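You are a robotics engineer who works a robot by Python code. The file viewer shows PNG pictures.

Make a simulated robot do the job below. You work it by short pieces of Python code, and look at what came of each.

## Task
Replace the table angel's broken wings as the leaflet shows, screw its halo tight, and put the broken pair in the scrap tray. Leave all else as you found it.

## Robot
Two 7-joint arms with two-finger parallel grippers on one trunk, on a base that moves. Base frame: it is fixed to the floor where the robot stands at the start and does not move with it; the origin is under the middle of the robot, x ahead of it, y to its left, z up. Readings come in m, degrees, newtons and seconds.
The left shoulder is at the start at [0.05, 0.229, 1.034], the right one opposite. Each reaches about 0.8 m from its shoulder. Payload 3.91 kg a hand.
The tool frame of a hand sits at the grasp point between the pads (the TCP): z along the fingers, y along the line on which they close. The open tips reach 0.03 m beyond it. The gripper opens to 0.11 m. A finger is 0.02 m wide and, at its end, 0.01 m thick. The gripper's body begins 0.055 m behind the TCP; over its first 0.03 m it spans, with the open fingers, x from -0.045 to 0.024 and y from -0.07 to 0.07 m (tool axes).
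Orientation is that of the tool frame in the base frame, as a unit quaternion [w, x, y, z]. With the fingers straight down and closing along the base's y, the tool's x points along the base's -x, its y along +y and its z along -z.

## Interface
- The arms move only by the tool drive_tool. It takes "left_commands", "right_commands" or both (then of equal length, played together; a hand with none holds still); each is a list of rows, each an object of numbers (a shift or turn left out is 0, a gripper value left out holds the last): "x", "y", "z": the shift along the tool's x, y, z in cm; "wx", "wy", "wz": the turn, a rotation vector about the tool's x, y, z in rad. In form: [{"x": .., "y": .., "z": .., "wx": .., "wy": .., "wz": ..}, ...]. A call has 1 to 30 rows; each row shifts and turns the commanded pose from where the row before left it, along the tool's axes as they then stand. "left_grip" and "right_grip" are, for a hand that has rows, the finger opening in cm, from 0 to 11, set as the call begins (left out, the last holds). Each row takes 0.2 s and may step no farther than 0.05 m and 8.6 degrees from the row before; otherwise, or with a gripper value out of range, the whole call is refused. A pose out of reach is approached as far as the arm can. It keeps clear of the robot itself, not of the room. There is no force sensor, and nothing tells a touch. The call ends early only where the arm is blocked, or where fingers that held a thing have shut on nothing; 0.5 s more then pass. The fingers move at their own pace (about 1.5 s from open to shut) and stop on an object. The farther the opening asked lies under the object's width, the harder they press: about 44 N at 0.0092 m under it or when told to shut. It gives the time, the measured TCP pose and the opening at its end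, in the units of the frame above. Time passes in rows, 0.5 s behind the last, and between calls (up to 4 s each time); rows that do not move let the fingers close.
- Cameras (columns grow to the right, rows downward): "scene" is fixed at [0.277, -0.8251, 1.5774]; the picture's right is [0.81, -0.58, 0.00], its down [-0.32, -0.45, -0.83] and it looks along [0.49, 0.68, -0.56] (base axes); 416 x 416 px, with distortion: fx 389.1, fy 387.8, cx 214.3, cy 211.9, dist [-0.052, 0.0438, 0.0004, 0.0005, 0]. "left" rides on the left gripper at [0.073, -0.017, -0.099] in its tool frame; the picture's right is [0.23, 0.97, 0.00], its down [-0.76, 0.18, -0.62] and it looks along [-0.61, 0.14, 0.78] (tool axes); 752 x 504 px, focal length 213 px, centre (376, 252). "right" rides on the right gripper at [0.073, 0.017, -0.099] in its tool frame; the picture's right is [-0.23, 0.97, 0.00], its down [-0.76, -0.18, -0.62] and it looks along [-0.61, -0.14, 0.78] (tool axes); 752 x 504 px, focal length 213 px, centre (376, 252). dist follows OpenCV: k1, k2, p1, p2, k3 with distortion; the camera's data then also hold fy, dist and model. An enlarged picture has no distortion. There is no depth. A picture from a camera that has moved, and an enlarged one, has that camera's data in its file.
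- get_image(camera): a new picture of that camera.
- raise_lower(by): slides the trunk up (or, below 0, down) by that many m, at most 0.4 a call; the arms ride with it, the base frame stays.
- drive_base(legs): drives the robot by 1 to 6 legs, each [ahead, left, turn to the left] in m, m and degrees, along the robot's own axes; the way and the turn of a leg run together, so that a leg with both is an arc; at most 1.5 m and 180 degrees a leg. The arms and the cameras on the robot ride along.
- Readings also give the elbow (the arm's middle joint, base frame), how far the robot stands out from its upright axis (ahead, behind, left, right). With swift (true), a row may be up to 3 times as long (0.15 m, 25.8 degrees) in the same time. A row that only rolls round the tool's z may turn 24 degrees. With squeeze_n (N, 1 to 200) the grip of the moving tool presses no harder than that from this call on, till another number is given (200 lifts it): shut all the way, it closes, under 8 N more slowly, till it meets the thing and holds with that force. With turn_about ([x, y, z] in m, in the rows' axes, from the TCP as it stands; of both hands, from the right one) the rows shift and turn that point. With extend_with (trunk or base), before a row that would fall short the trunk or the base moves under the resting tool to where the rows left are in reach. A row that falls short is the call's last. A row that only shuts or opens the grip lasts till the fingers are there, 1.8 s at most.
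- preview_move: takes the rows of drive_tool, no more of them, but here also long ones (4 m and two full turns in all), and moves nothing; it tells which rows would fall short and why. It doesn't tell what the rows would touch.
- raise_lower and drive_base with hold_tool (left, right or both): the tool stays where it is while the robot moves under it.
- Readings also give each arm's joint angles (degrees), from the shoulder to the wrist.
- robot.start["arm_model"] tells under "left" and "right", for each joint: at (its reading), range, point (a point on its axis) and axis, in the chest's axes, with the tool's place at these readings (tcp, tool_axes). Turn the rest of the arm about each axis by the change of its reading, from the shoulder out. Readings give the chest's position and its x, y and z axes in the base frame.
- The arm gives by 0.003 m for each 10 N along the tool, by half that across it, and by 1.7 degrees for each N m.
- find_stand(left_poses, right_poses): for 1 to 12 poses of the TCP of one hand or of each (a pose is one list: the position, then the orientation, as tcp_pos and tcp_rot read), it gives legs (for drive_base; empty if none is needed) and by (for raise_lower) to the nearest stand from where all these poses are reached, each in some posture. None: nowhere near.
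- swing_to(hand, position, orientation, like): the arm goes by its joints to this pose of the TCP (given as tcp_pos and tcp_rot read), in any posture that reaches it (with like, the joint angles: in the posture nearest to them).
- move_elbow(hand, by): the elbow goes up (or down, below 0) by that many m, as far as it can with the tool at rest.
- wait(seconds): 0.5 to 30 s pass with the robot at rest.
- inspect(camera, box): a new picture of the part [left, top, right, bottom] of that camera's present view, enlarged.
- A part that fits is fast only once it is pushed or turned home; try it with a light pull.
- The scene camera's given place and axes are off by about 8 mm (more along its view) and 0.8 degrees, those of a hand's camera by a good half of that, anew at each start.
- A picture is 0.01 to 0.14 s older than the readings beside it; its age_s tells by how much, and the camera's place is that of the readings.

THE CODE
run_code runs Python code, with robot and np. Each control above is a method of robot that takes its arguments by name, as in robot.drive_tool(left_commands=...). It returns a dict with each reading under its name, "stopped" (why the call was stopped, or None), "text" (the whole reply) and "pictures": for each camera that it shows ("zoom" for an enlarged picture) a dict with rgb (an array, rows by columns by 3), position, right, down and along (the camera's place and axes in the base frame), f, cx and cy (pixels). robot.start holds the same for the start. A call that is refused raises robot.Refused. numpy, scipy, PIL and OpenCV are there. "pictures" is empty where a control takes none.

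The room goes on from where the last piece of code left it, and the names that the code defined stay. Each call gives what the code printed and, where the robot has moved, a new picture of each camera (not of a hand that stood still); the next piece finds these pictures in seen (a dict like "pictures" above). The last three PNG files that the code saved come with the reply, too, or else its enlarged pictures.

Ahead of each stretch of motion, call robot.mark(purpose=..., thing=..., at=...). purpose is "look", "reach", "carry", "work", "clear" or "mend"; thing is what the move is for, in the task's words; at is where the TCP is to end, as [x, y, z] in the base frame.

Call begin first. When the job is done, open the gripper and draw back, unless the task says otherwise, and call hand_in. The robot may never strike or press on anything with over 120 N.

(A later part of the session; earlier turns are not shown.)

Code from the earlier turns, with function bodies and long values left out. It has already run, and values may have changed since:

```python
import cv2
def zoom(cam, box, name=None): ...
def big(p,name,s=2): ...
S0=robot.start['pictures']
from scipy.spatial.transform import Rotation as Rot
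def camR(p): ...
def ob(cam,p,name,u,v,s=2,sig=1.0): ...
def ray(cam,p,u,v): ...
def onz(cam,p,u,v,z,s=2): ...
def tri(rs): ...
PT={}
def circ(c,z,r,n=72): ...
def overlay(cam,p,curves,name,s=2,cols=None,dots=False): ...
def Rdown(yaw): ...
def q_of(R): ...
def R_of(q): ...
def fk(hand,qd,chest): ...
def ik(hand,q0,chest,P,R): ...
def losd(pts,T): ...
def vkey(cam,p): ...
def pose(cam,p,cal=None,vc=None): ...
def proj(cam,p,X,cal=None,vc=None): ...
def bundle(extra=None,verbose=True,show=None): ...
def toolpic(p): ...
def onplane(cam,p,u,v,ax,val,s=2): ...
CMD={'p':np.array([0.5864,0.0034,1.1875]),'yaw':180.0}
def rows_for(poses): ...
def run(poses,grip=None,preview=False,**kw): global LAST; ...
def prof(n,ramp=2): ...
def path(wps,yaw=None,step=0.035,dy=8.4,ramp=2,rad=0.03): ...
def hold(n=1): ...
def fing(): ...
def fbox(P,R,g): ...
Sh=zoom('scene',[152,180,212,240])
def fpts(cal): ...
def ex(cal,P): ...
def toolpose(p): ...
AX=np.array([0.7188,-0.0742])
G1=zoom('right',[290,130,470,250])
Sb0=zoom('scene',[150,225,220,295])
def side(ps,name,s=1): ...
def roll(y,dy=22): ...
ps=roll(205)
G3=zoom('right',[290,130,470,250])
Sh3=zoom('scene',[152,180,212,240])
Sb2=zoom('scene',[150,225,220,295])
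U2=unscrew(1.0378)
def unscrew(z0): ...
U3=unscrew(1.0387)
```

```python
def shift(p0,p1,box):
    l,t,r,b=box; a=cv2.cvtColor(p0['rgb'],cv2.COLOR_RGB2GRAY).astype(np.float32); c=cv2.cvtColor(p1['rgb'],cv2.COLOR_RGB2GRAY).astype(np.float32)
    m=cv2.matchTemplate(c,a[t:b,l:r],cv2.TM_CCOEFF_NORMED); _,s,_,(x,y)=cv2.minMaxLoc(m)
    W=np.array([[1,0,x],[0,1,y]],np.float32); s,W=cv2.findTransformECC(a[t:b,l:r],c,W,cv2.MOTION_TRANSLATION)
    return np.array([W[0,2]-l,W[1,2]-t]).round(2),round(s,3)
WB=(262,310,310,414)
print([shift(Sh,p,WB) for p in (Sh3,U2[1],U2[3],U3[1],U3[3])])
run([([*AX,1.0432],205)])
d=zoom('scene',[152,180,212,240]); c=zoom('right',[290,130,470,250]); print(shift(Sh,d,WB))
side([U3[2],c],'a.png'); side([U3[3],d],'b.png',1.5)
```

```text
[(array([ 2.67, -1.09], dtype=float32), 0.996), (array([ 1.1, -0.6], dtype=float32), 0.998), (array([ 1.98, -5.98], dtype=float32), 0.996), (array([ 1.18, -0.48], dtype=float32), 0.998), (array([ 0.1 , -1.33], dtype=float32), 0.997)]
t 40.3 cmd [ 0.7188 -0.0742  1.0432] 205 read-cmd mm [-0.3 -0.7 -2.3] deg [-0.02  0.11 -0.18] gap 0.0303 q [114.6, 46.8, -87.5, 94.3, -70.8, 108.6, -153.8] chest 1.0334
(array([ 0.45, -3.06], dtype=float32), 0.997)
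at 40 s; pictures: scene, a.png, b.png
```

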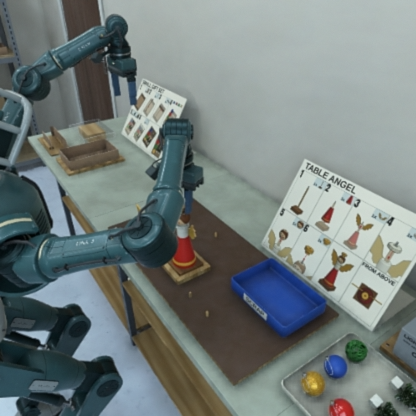

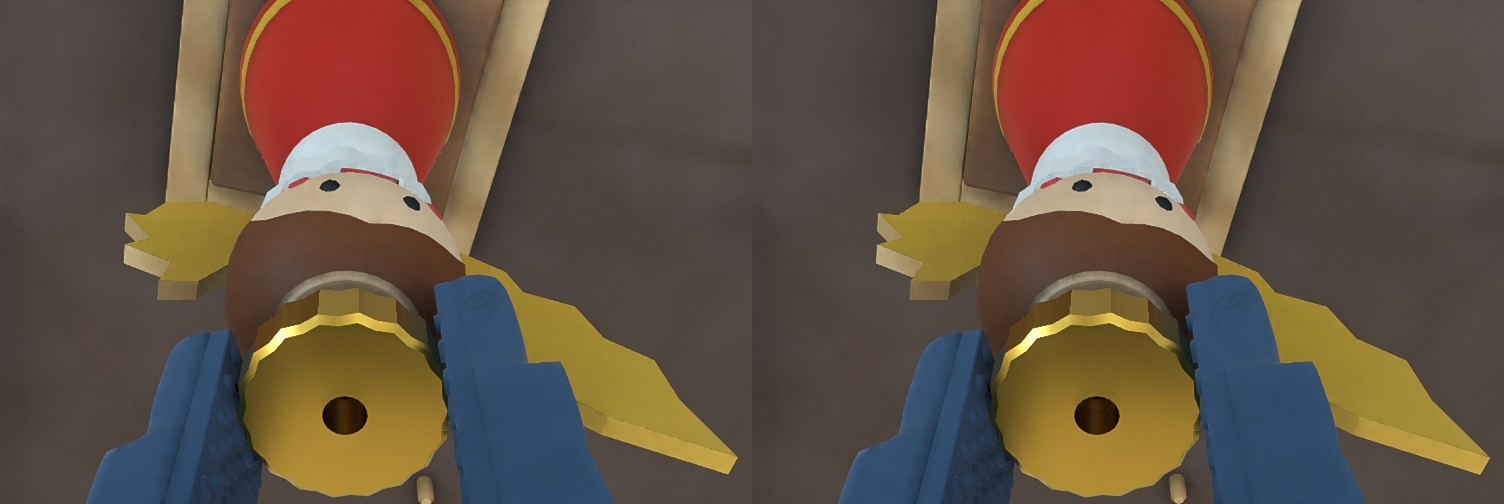

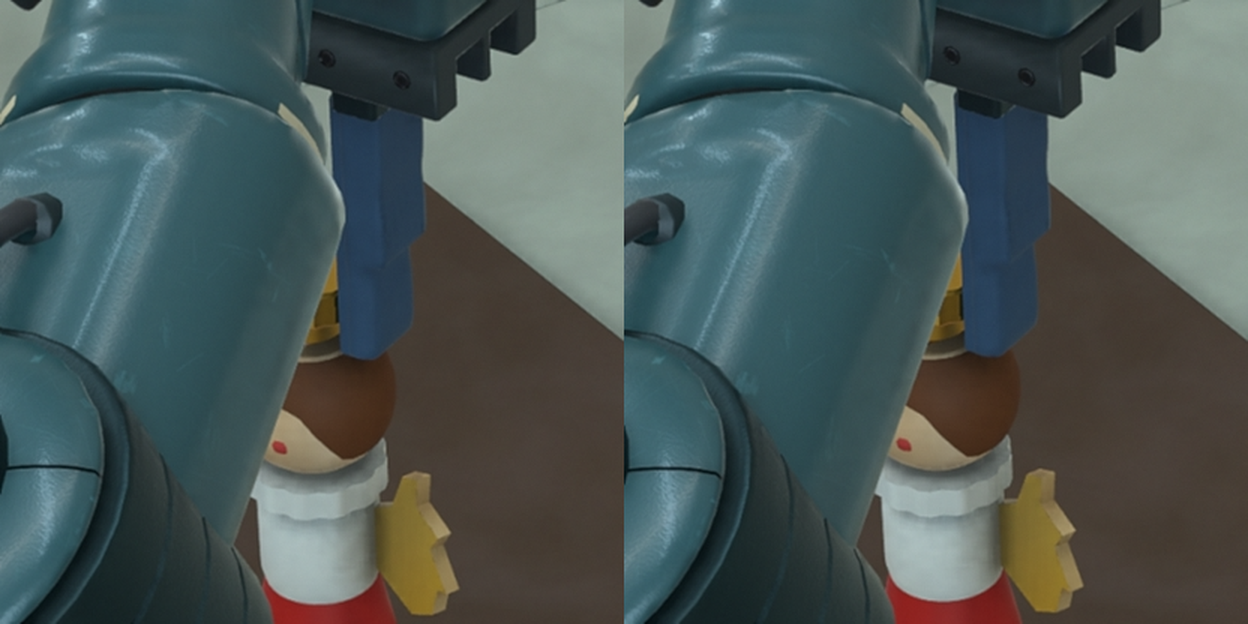

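```python
def unscrew(z0):
    robot.mark(purpose='work',thing='halo',at=[*AX,z0+0.0035])
    run([([*AX,z0],CMD['yaw'])])
    run(hold(1),grip=4.2)
    run(roll(-120))
    run(hold(1),grip=0,squeeze_n=25)
    a=zoom('right',[290,130,470,250]); b=zoom('scene',[152,180,212,240])
    run(roll(205)+[([*AX,z0+0.0038],205)])
    c=zoom('right',[290,130,470,250]); d=zoom('scene',[152,180,212,240])
    print('halo rise px',shift(Sh,b,(180,165,230,200)),'wing',shift(Sh,d,WB))
    return a,b,c,d
U4=unscrew(1.0394)
side([U3[2],U4[2]],'a.png'); side([Sh,U4[1],U4[3]],'b.png',1)
```

```text
t 41.4 cmd [ 0.7188 -0.0742  1.0394] 205 read-cmd mm [-0.4 -0.5  0.4] deg [-0.02  0.11 -0.18] gap 0.0303 q [114.3, 46.7, -87.6, 94.3, -71.0, 108.4, -153.8] chest 1.0334
t 42.0 cmd [ 0.7188 -0.0742  1.0394] 205 read-cmd mm [ 1.3  0.2 -2.2] deg [-0.14  0.09 -0.18] gap 0.0422 q [114.2, 46.8, -87.6, 94.4, -71.1, 108.3, -153.7] chest 1.0334
t 45.9 cmd [ 0.7188 -0.0742  1.0394] -120.0 read-cmd mm [ 0.2 -0.7 -1.2] deg [-0.16  0.04 -0.25] gap 0.0422 q [143.2, 39.7, -129.0, 94.6, -52.1, 88.3, 160.6] chest 1.0329
t 47.2 cmd [ 0.7188 -0.0742  1.0394] -120.0 read-cmd mm [ 0.1 -0.7 -1.3] deg [-0.16  0.04 -0.25] gap 0.0308 q [143.2, 39.7, -129.1, 94.6, -52.1, 88.3, 160.6] chest 1.0329
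t 51.1 cmd [ 0.7188 -0.0742  1.0432] 205 read-cmd mm [ 0.6 -1.4 -0.4] deg [0.29 0.3  0.18] gap 0.0308 q [114.5, 46.7, -87.4, 93.9, -70.8, 108.8, -154.3] chest 1.0327
halo rise px (array([-0.06, -5.89], dtype=float32), 0.997) wing (array([ 2.95, -3.27], dtype=float32), 0.995)
at 51 s; pictures: scene, a.png, b.png
```

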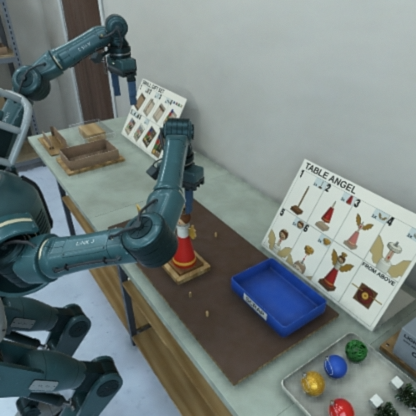

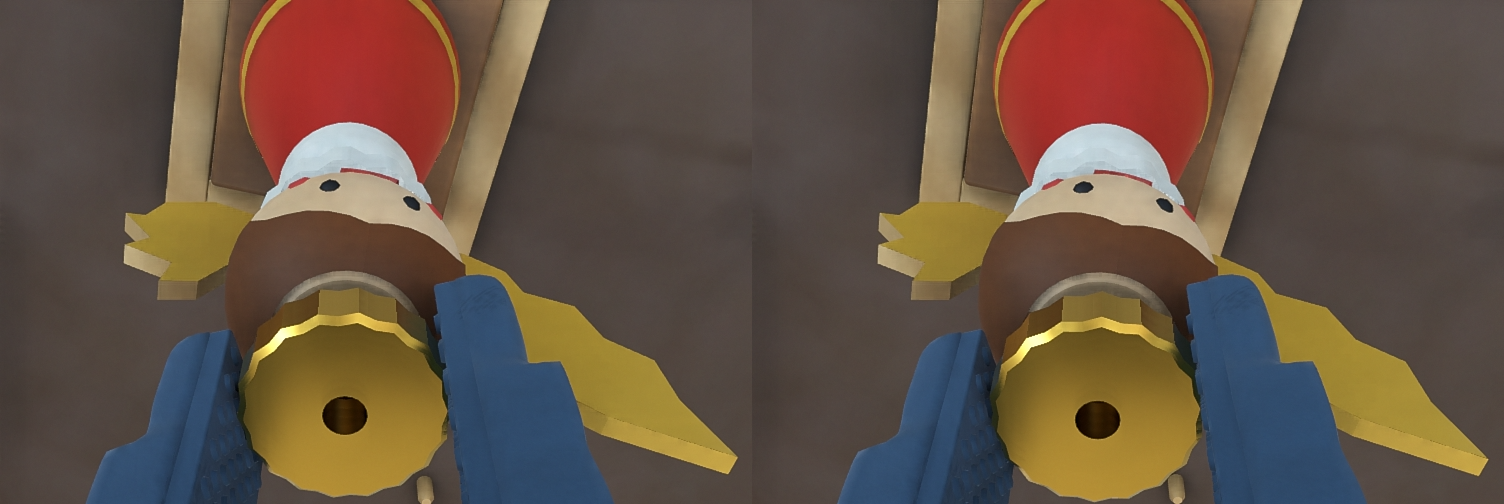

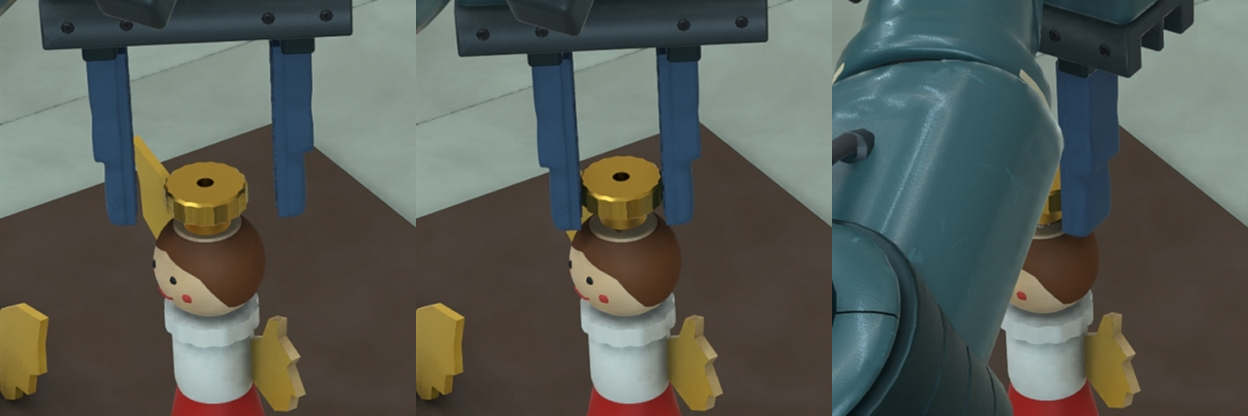

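```python
U5=unscrew(1.0403)
side([U4[2],U5[2]],'a.png'); side([Sh,U5[1],U5[3]],'b.png',1)
```

```text
t 51.5 cmd [ 0.7188 -0.0742  1.0403] 205 read-cmd mm [ 0.8 -0.8  0.3] deg [ 0.25 -0.06  0.07] gap 0.0308 q [114.4, 47.0, -87.4, 94.3, -70.9, 108.5, -154.2] chest 1.0328
t 52.1 cmd [ 0.7188 -0.0742  1.0403] 205 read-cmd mm [ 0.9 -1.   0.5] deg [ 0.22  0.05 -0.04] gap 0.0418 q [114.3, 47.1, -87.4, 94.3, -71.0, 108.5, -154.2] chest 1.0328
t 55.7 cmd [ 0.7188 -0.0742  1.0403] -120.0 read-cmd mm [0.8 0.4 0.2] deg [-0.2  -0.11 -0.41] gap 0.0418 q [142.8, 40.0, -128.3, 94.5, -52.5, 88.8, 160.9] chest 1.0327
t 56.8 cmd [ 0.7188 -0.0742  1.0403] -120.0 read-cmd mm [1.  0.4 0.3] deg [-0.1  -0.06  0.  ] gap 0.0309 q [142.8, 40.0, -128.2, 94.4, -52.5, 88.8, 160.5] chest 1.0327
t 60.7 cmd [ 0.7188 -0.0742  1.0441] 205 read-cmd mm [-1.3  0.  -1.5] deg [ 0.14 -0.09 -0.29] gap 0.0309 q [116.8, 46.8, -90.3, 94.2, -69.6, 107.4, -154.3] chest 1.0348
halo rise px (array([ 0.36, -7.79], dtype=float32), 0.996) wing (array([ 0.81, -0.45], dtype=float32), 0.997)
at 61 s; pictures: scene, a.png, b.png
```

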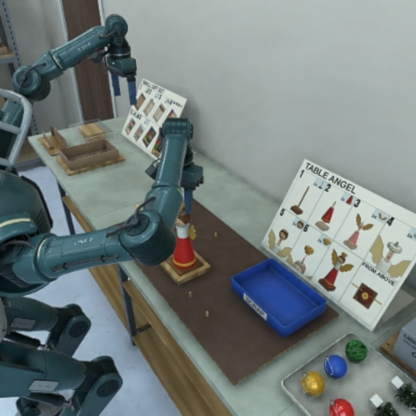

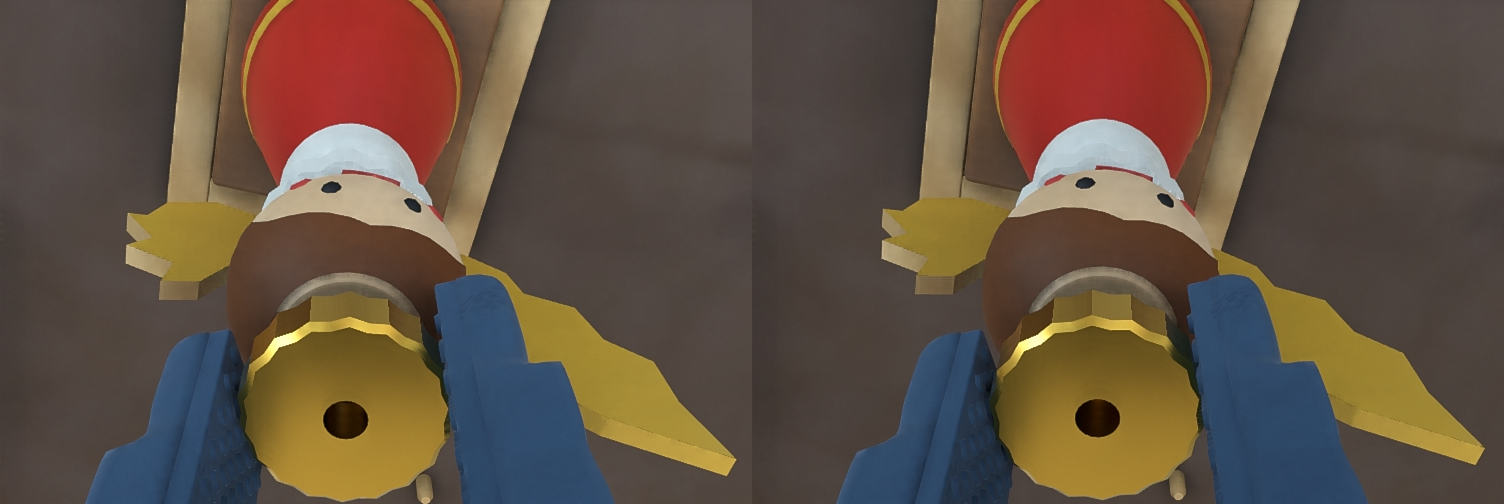

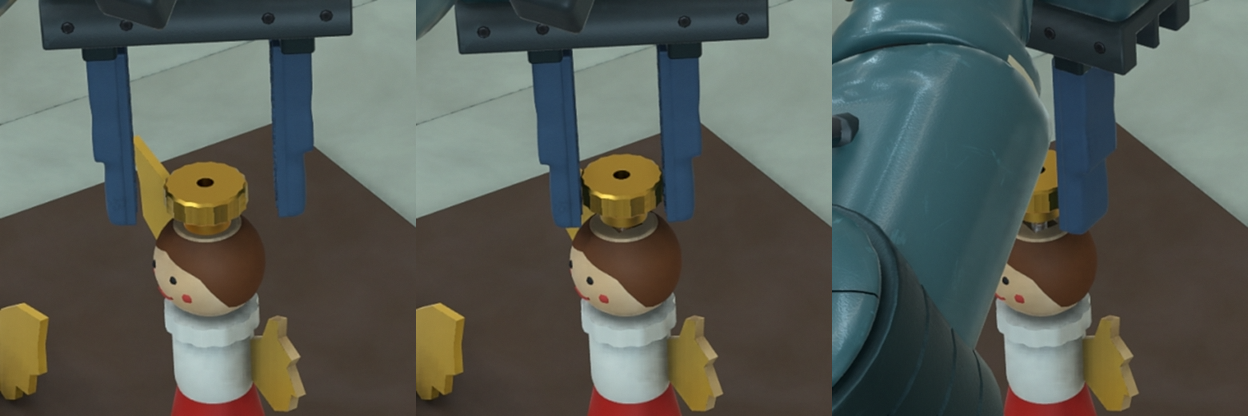

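```python
robot.mark(purpose='carry',thing='halo',at=[0.665,-0.345,0.845])
run(path([[AX[0]+0.0005,AX[1],1.052]],step=0.004,ramp=0))
d=zoom('scene',[152,180,212,240]); c=zoom('right',[290,130,470,250]); print(shift(Sh,d,WB))
W1=zoom('right',[180,35,450,215]); W2=zoom('right',[440,85,650,225])
side([U5[2],c],'a.png'); side([U5[3],d],'b.png',1.5)
```

```text
t 61.3 cmd [ 0.7193 -0.0742  1.052 ] 205.0 read-cmd mm [ 0.6 -0.5 -1.6] deg [ 0.14 -0.09 -0.29] gap 0.0309 q [118.8, 46.2, -91.8, 93.0, -68.5, 107.4, -155.0] chest 1.0348
(array([ 0.83, -0.46], dtype=float32), 0.996)
at 61 s; pictures: scene, right, a.png, b.png
```

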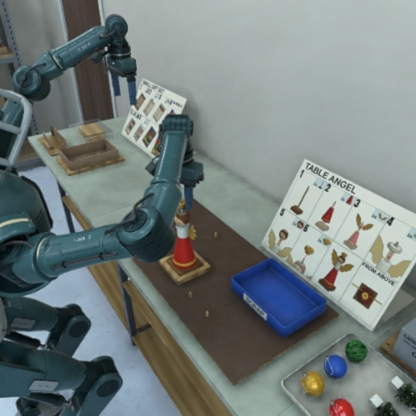

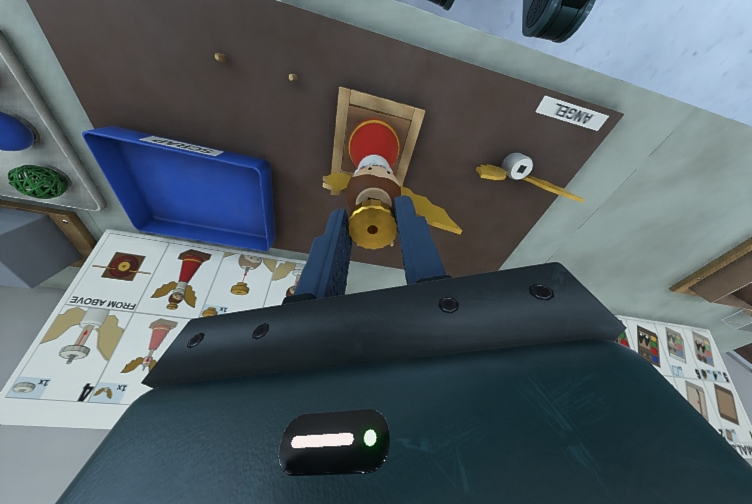

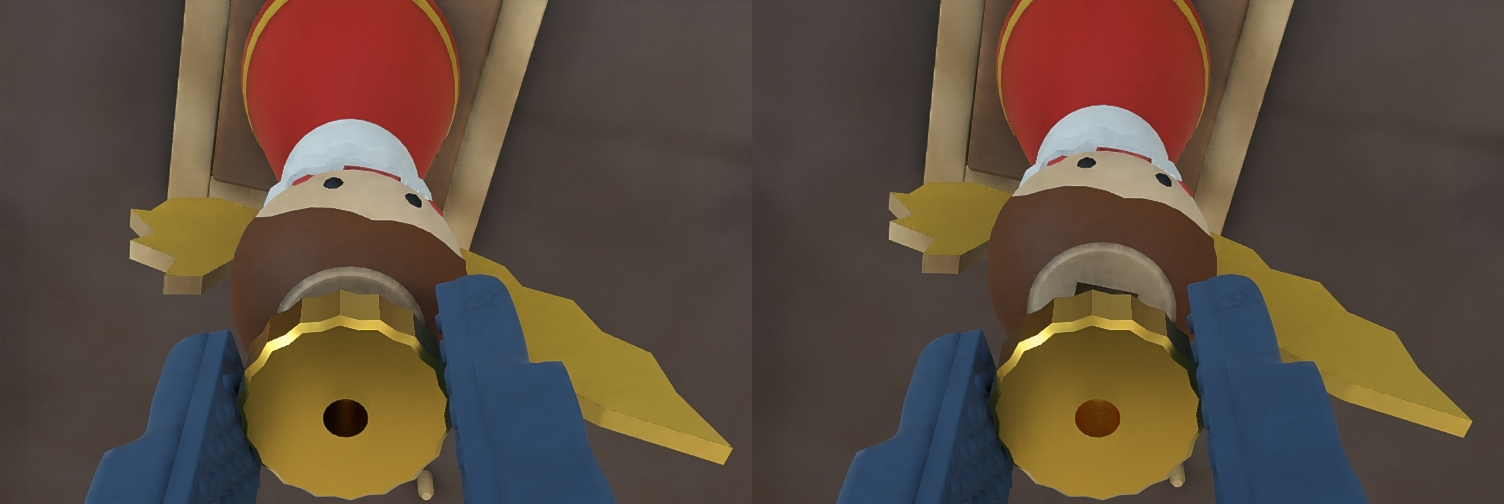

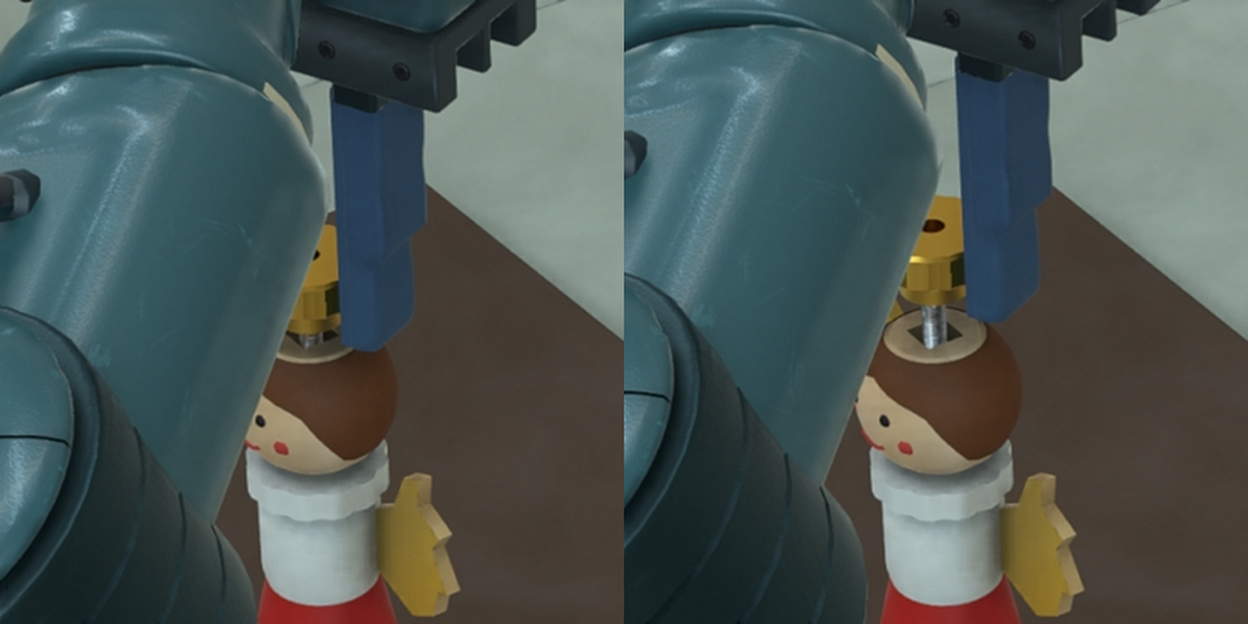

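```python
print('halo in tool',onplane('right',toolpic(c),345,418,0,0.0,1))
print('head top',tri([ray('scene',d,(934-624)/1.5,334/1.5),(PT['halo'],np.array([0,0,1.]))]))
HP=np.array([0.665,-0.395])
ps=path([[0.7193,-0.0742,1.07],[0.69,-0.22,1.05],[*HP,0.92],[*HP,0.856]],yaw=130,rad=0.06)
ps+=[([*HP,0.850],130),([*HP,0.846],130),([*HP,0.8435],130)]
r=run(ps,preview=True)
if 'every row' in r['text']:
    robot.mark(purpose='carry',thing='halo',at=[*HP,0.8435])
    run(ps)
    a=zoom('right',[290,130,470,250]); side([c,a],'a.png')
    print(proj('scene',S0['scene'],[*HP,0.83]))
    Hp=zoom('scene',[205,300,275,370]); overlay('scene',Hp,[circ(HP,0.8158,.0095),circ(HP,0.834,.016)],'b.png',dots=True)
```

```text
halo in tool [ 0.     -0.0002  0.0093]
head top [ 0.7192 -0.0741  1.0078]
every row is in reach
t 65.2 cmd [ 0.665  -0.395   0.8435] 130 read-cmd mm [-0.6 -0.6  0.7] deg [ 0.2   0.16 -0.16] gap 0.0309 q [101.1, 85.3, -102.2, 85.7, -88.9, 89.1, -129.7] chest 1.0345
[239.8203 348.4336]
at 65 s; pictures: scene, right, a.png, b.png
```

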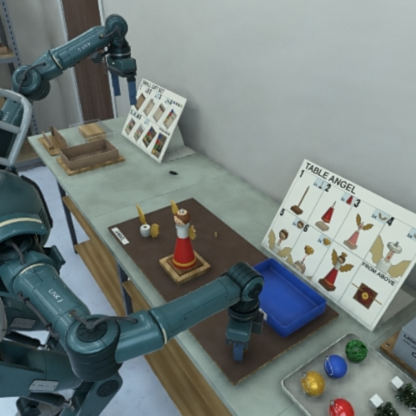

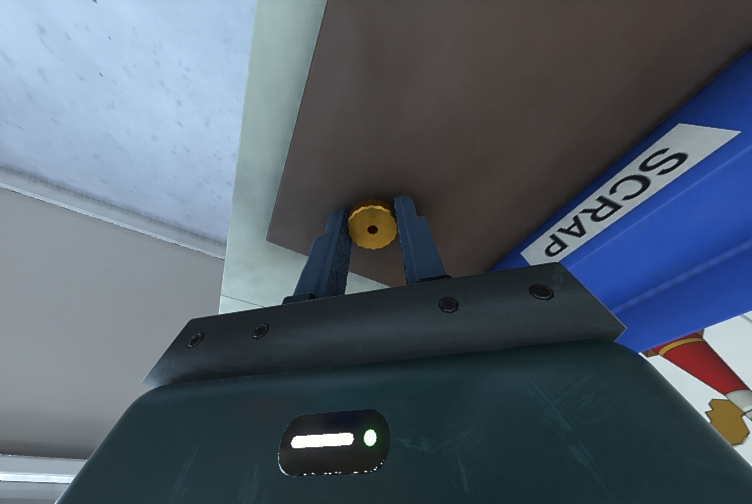

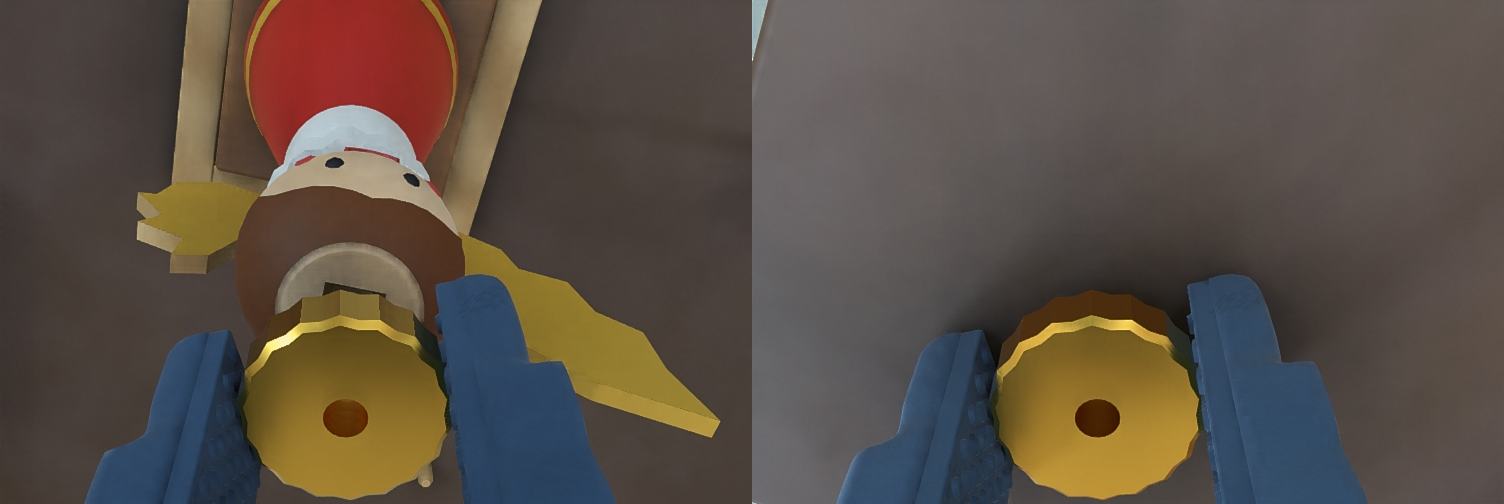

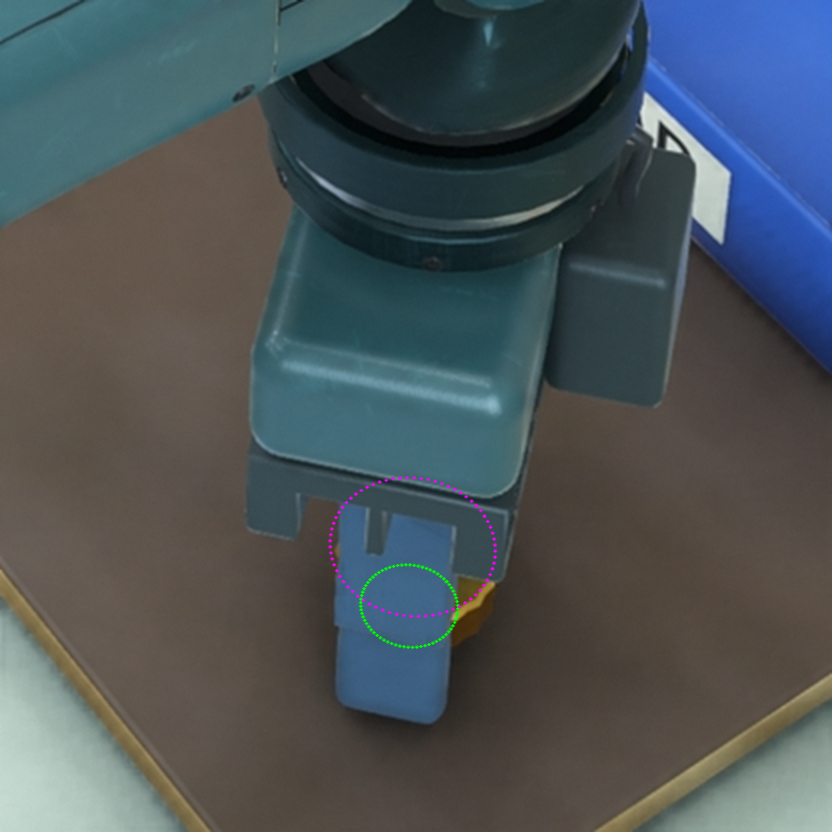

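```python
Si=zoom('scene',[160,192,205,237]); A=PT['halo'][:2]
def sq(c,z,w,yaw=-0.9):
    a=np.radians(yaw); M=np.array([[np.cos(a),-np.sin(a)],[np.sin(a),np.cos(a)]])
    P=np.array([[1,1],[1,-1],[-1,-1],[-1,1],[1,1]])*w/2@M.T+c[:2]; return np.c_[P,np.full(5,z)]
overlay('scene',Si,[circ(A,1.019,.003,24),sq(A,1.0078,.0105),circ(A,1.0078,.0125),circ(A,.9698,.019),circ(A,.9618,.019),circ(A,.9325,.016)],'a.png',3,dots=True)
T1=zoom('right',[510,115,750,275]); big(T1,'b.png')
T2=zoom('right',[240,190,390,290]); big(T2,'c.png',1)
```

```text
at 65 s; pictures: a.png, b.png, c.png
```

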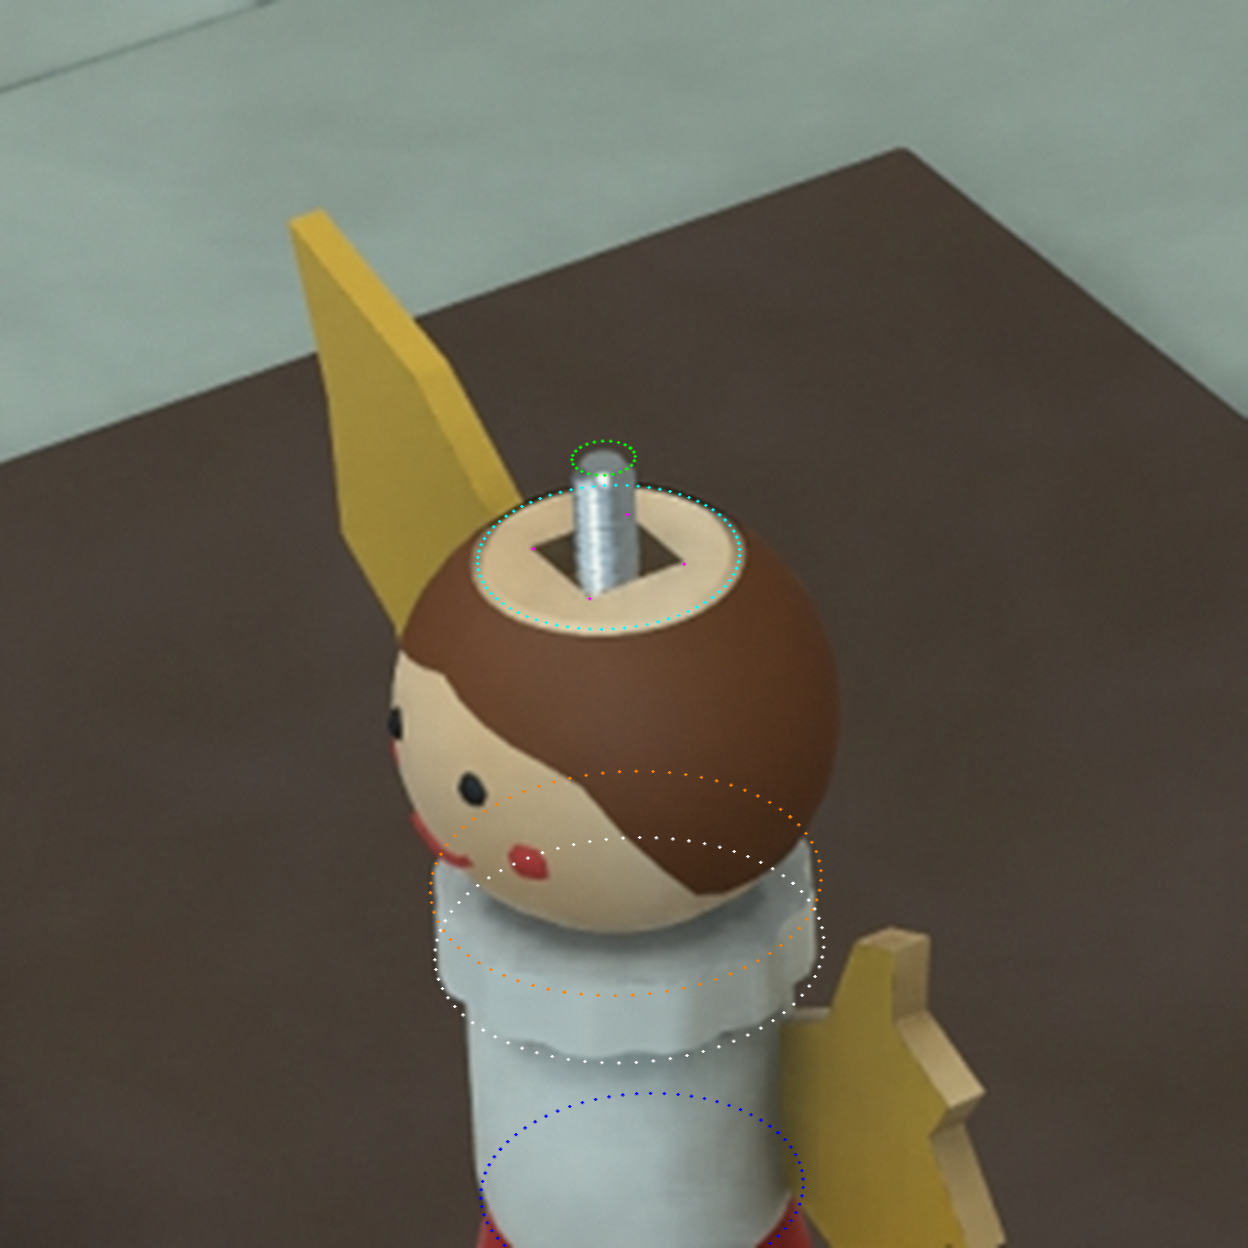

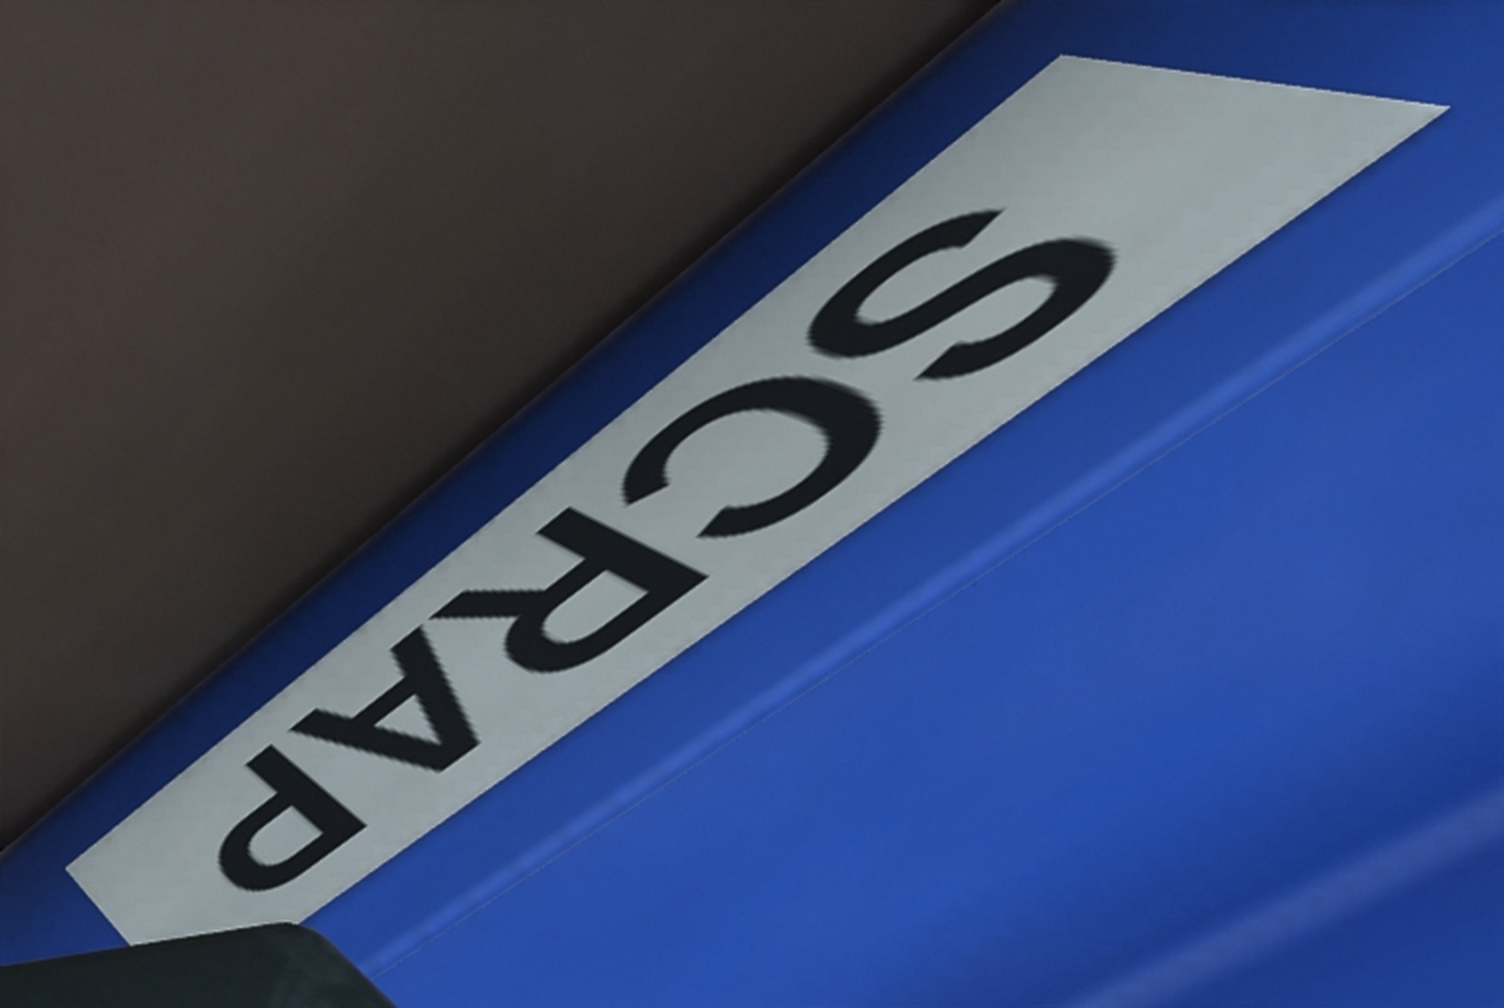

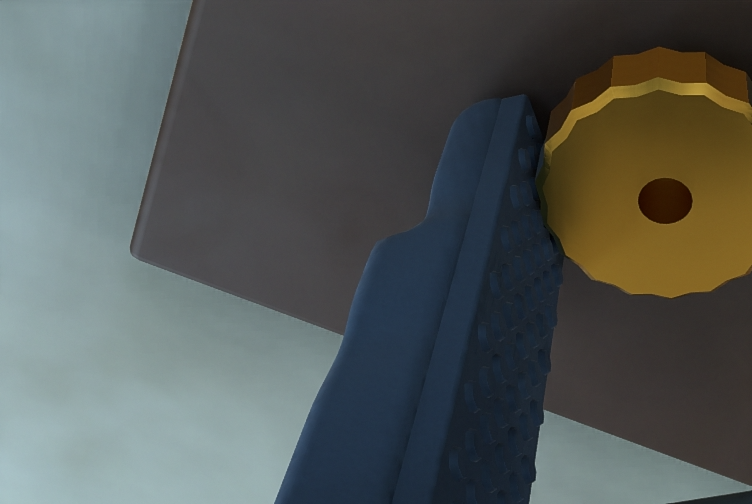

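```python
for n,u,v in [('sc1',1451,107),('sc4',1061,54),('sc3',65,867)]: ob('right',T1,n,u,v)
bundle(ex,show=['halo','peg1','peg2','nw','lab1','sc1','sc3','sc4','mat_nr'])
P,R=toolpose(T1); print(P,np.degrees(Rot.from_matrix(R@Rdown(130).T).as_rotvec()))
```

```text
scene [ 3.6 -2.6 10.4] [ 0.36  0.15 -0.  ] +- [1.8 2.4 2.2] [0.07 0.1  0.07]
left [-3.9 -0.3  7.7] [-0.3   0.4   0.41] +- [0.9 1.7 2.1] [0.08 0.1  0.09]
right [1.2 4.5 1.8] [-0.16  0.35 -0.04] +- [0.3 1.6 2.1] [0.05 0.06 0.08]
halo [ 0.7192 -0.0741  1.0262] [0.4 0.4 2.6] maxres [0.  0.2 0.2 0.1 0.1]
lab1 [0.6207 0.2279 0.8161] [0.7 0.7 2.7] maxres [0.2 0.3 0.3 0.  0.1 0.1]
mat_nr [ 0.6042 -0.4507  0.8151] [0.8 0.8 2.7] maxres [1.1 0.6 0.1]
nw [0.7024 0.1366 0.8436] [0.6 0.6 2.7] maxres [0.3 0.2 0.2 0.3 0.1 0.4]
peg1 [ 0.6675 -0.183   0.8306] [0.5 0.4 2.7] maxres [0.3 0.6 0.4 0.1 0.3 0.2 0.4 0.2]
peg2 [ 0.6663 -0.263   0.8306] [0.5 0.5 2.7] maxres [0.1 0.4 0.2 0.3 0.1 0.3]
sc1 [ 0.7707 -0.2795  0.8486] [0.7 0.6 2.7] maxres [1.  0.3 0. ]
sc3 [ 0.7687 -0.3697  0.8268] [1.  0.7 2.8] maxres [0.2 0.9 0.1]
sc4 [ 0.7702 -0.2796  0.8268] [0.7 0.6 2.7] maxres [0.6 0.2 0. ]
[ 0.6644 -0.3953  0.8438] [ 0.069   0.1755 -0.0218]
at 65 s; pictures: none, as the robot has not moved
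```

```python
robot.mark(purpose='clear',thing='halo',at=[*HP,0.90])
run(hold(1),grip=6.0)
robot.mark(purpose='reach',thing='head',at=[*AX,1.005])
run(path([[*HP,0.93],[0.69,-0.22,1.07],[*AX,1.085],[*AX,1.005]],yaw=89.5,rad=0.05,ramp=3))
Hd1=zoom('right',[290,150,470,270]); big(Hd1,'a.png')
Hd1w=zoom('right',[290,20,560,200]); big(Hd1w,'b.png')
d=zoom('scene',[152,180,212,240]); Hp=zoom('scene',[210,315,270,375]); side([d,Hp],'c.png',1.5)
```

```text
t 65.9 cmd [ 0.665  -0.395   0.8435] 130 read-cmd mm [-0.8 -0.6 -0.7] deg [ 0.2   0.16 -0.16] gap 0.06 q [100.9, 85.3, -102.2, 85.8, -88.9, 88.9, -129.7] chest 1.0345
t 69.9 cmd [ 0.7188 -0.0742  1.005 ] 89.5 read-cmd mm [-1.7 -2.1 -3.1] deg [ 0.16 -0.16  0.01] gap 0.06 q [123.1, 48.2, -105.0, 98.7, -67.2, 96.6, -40.6] chest 1.0329
at 70 s; pictures: scene, right, a.png, b.png, c.png
```

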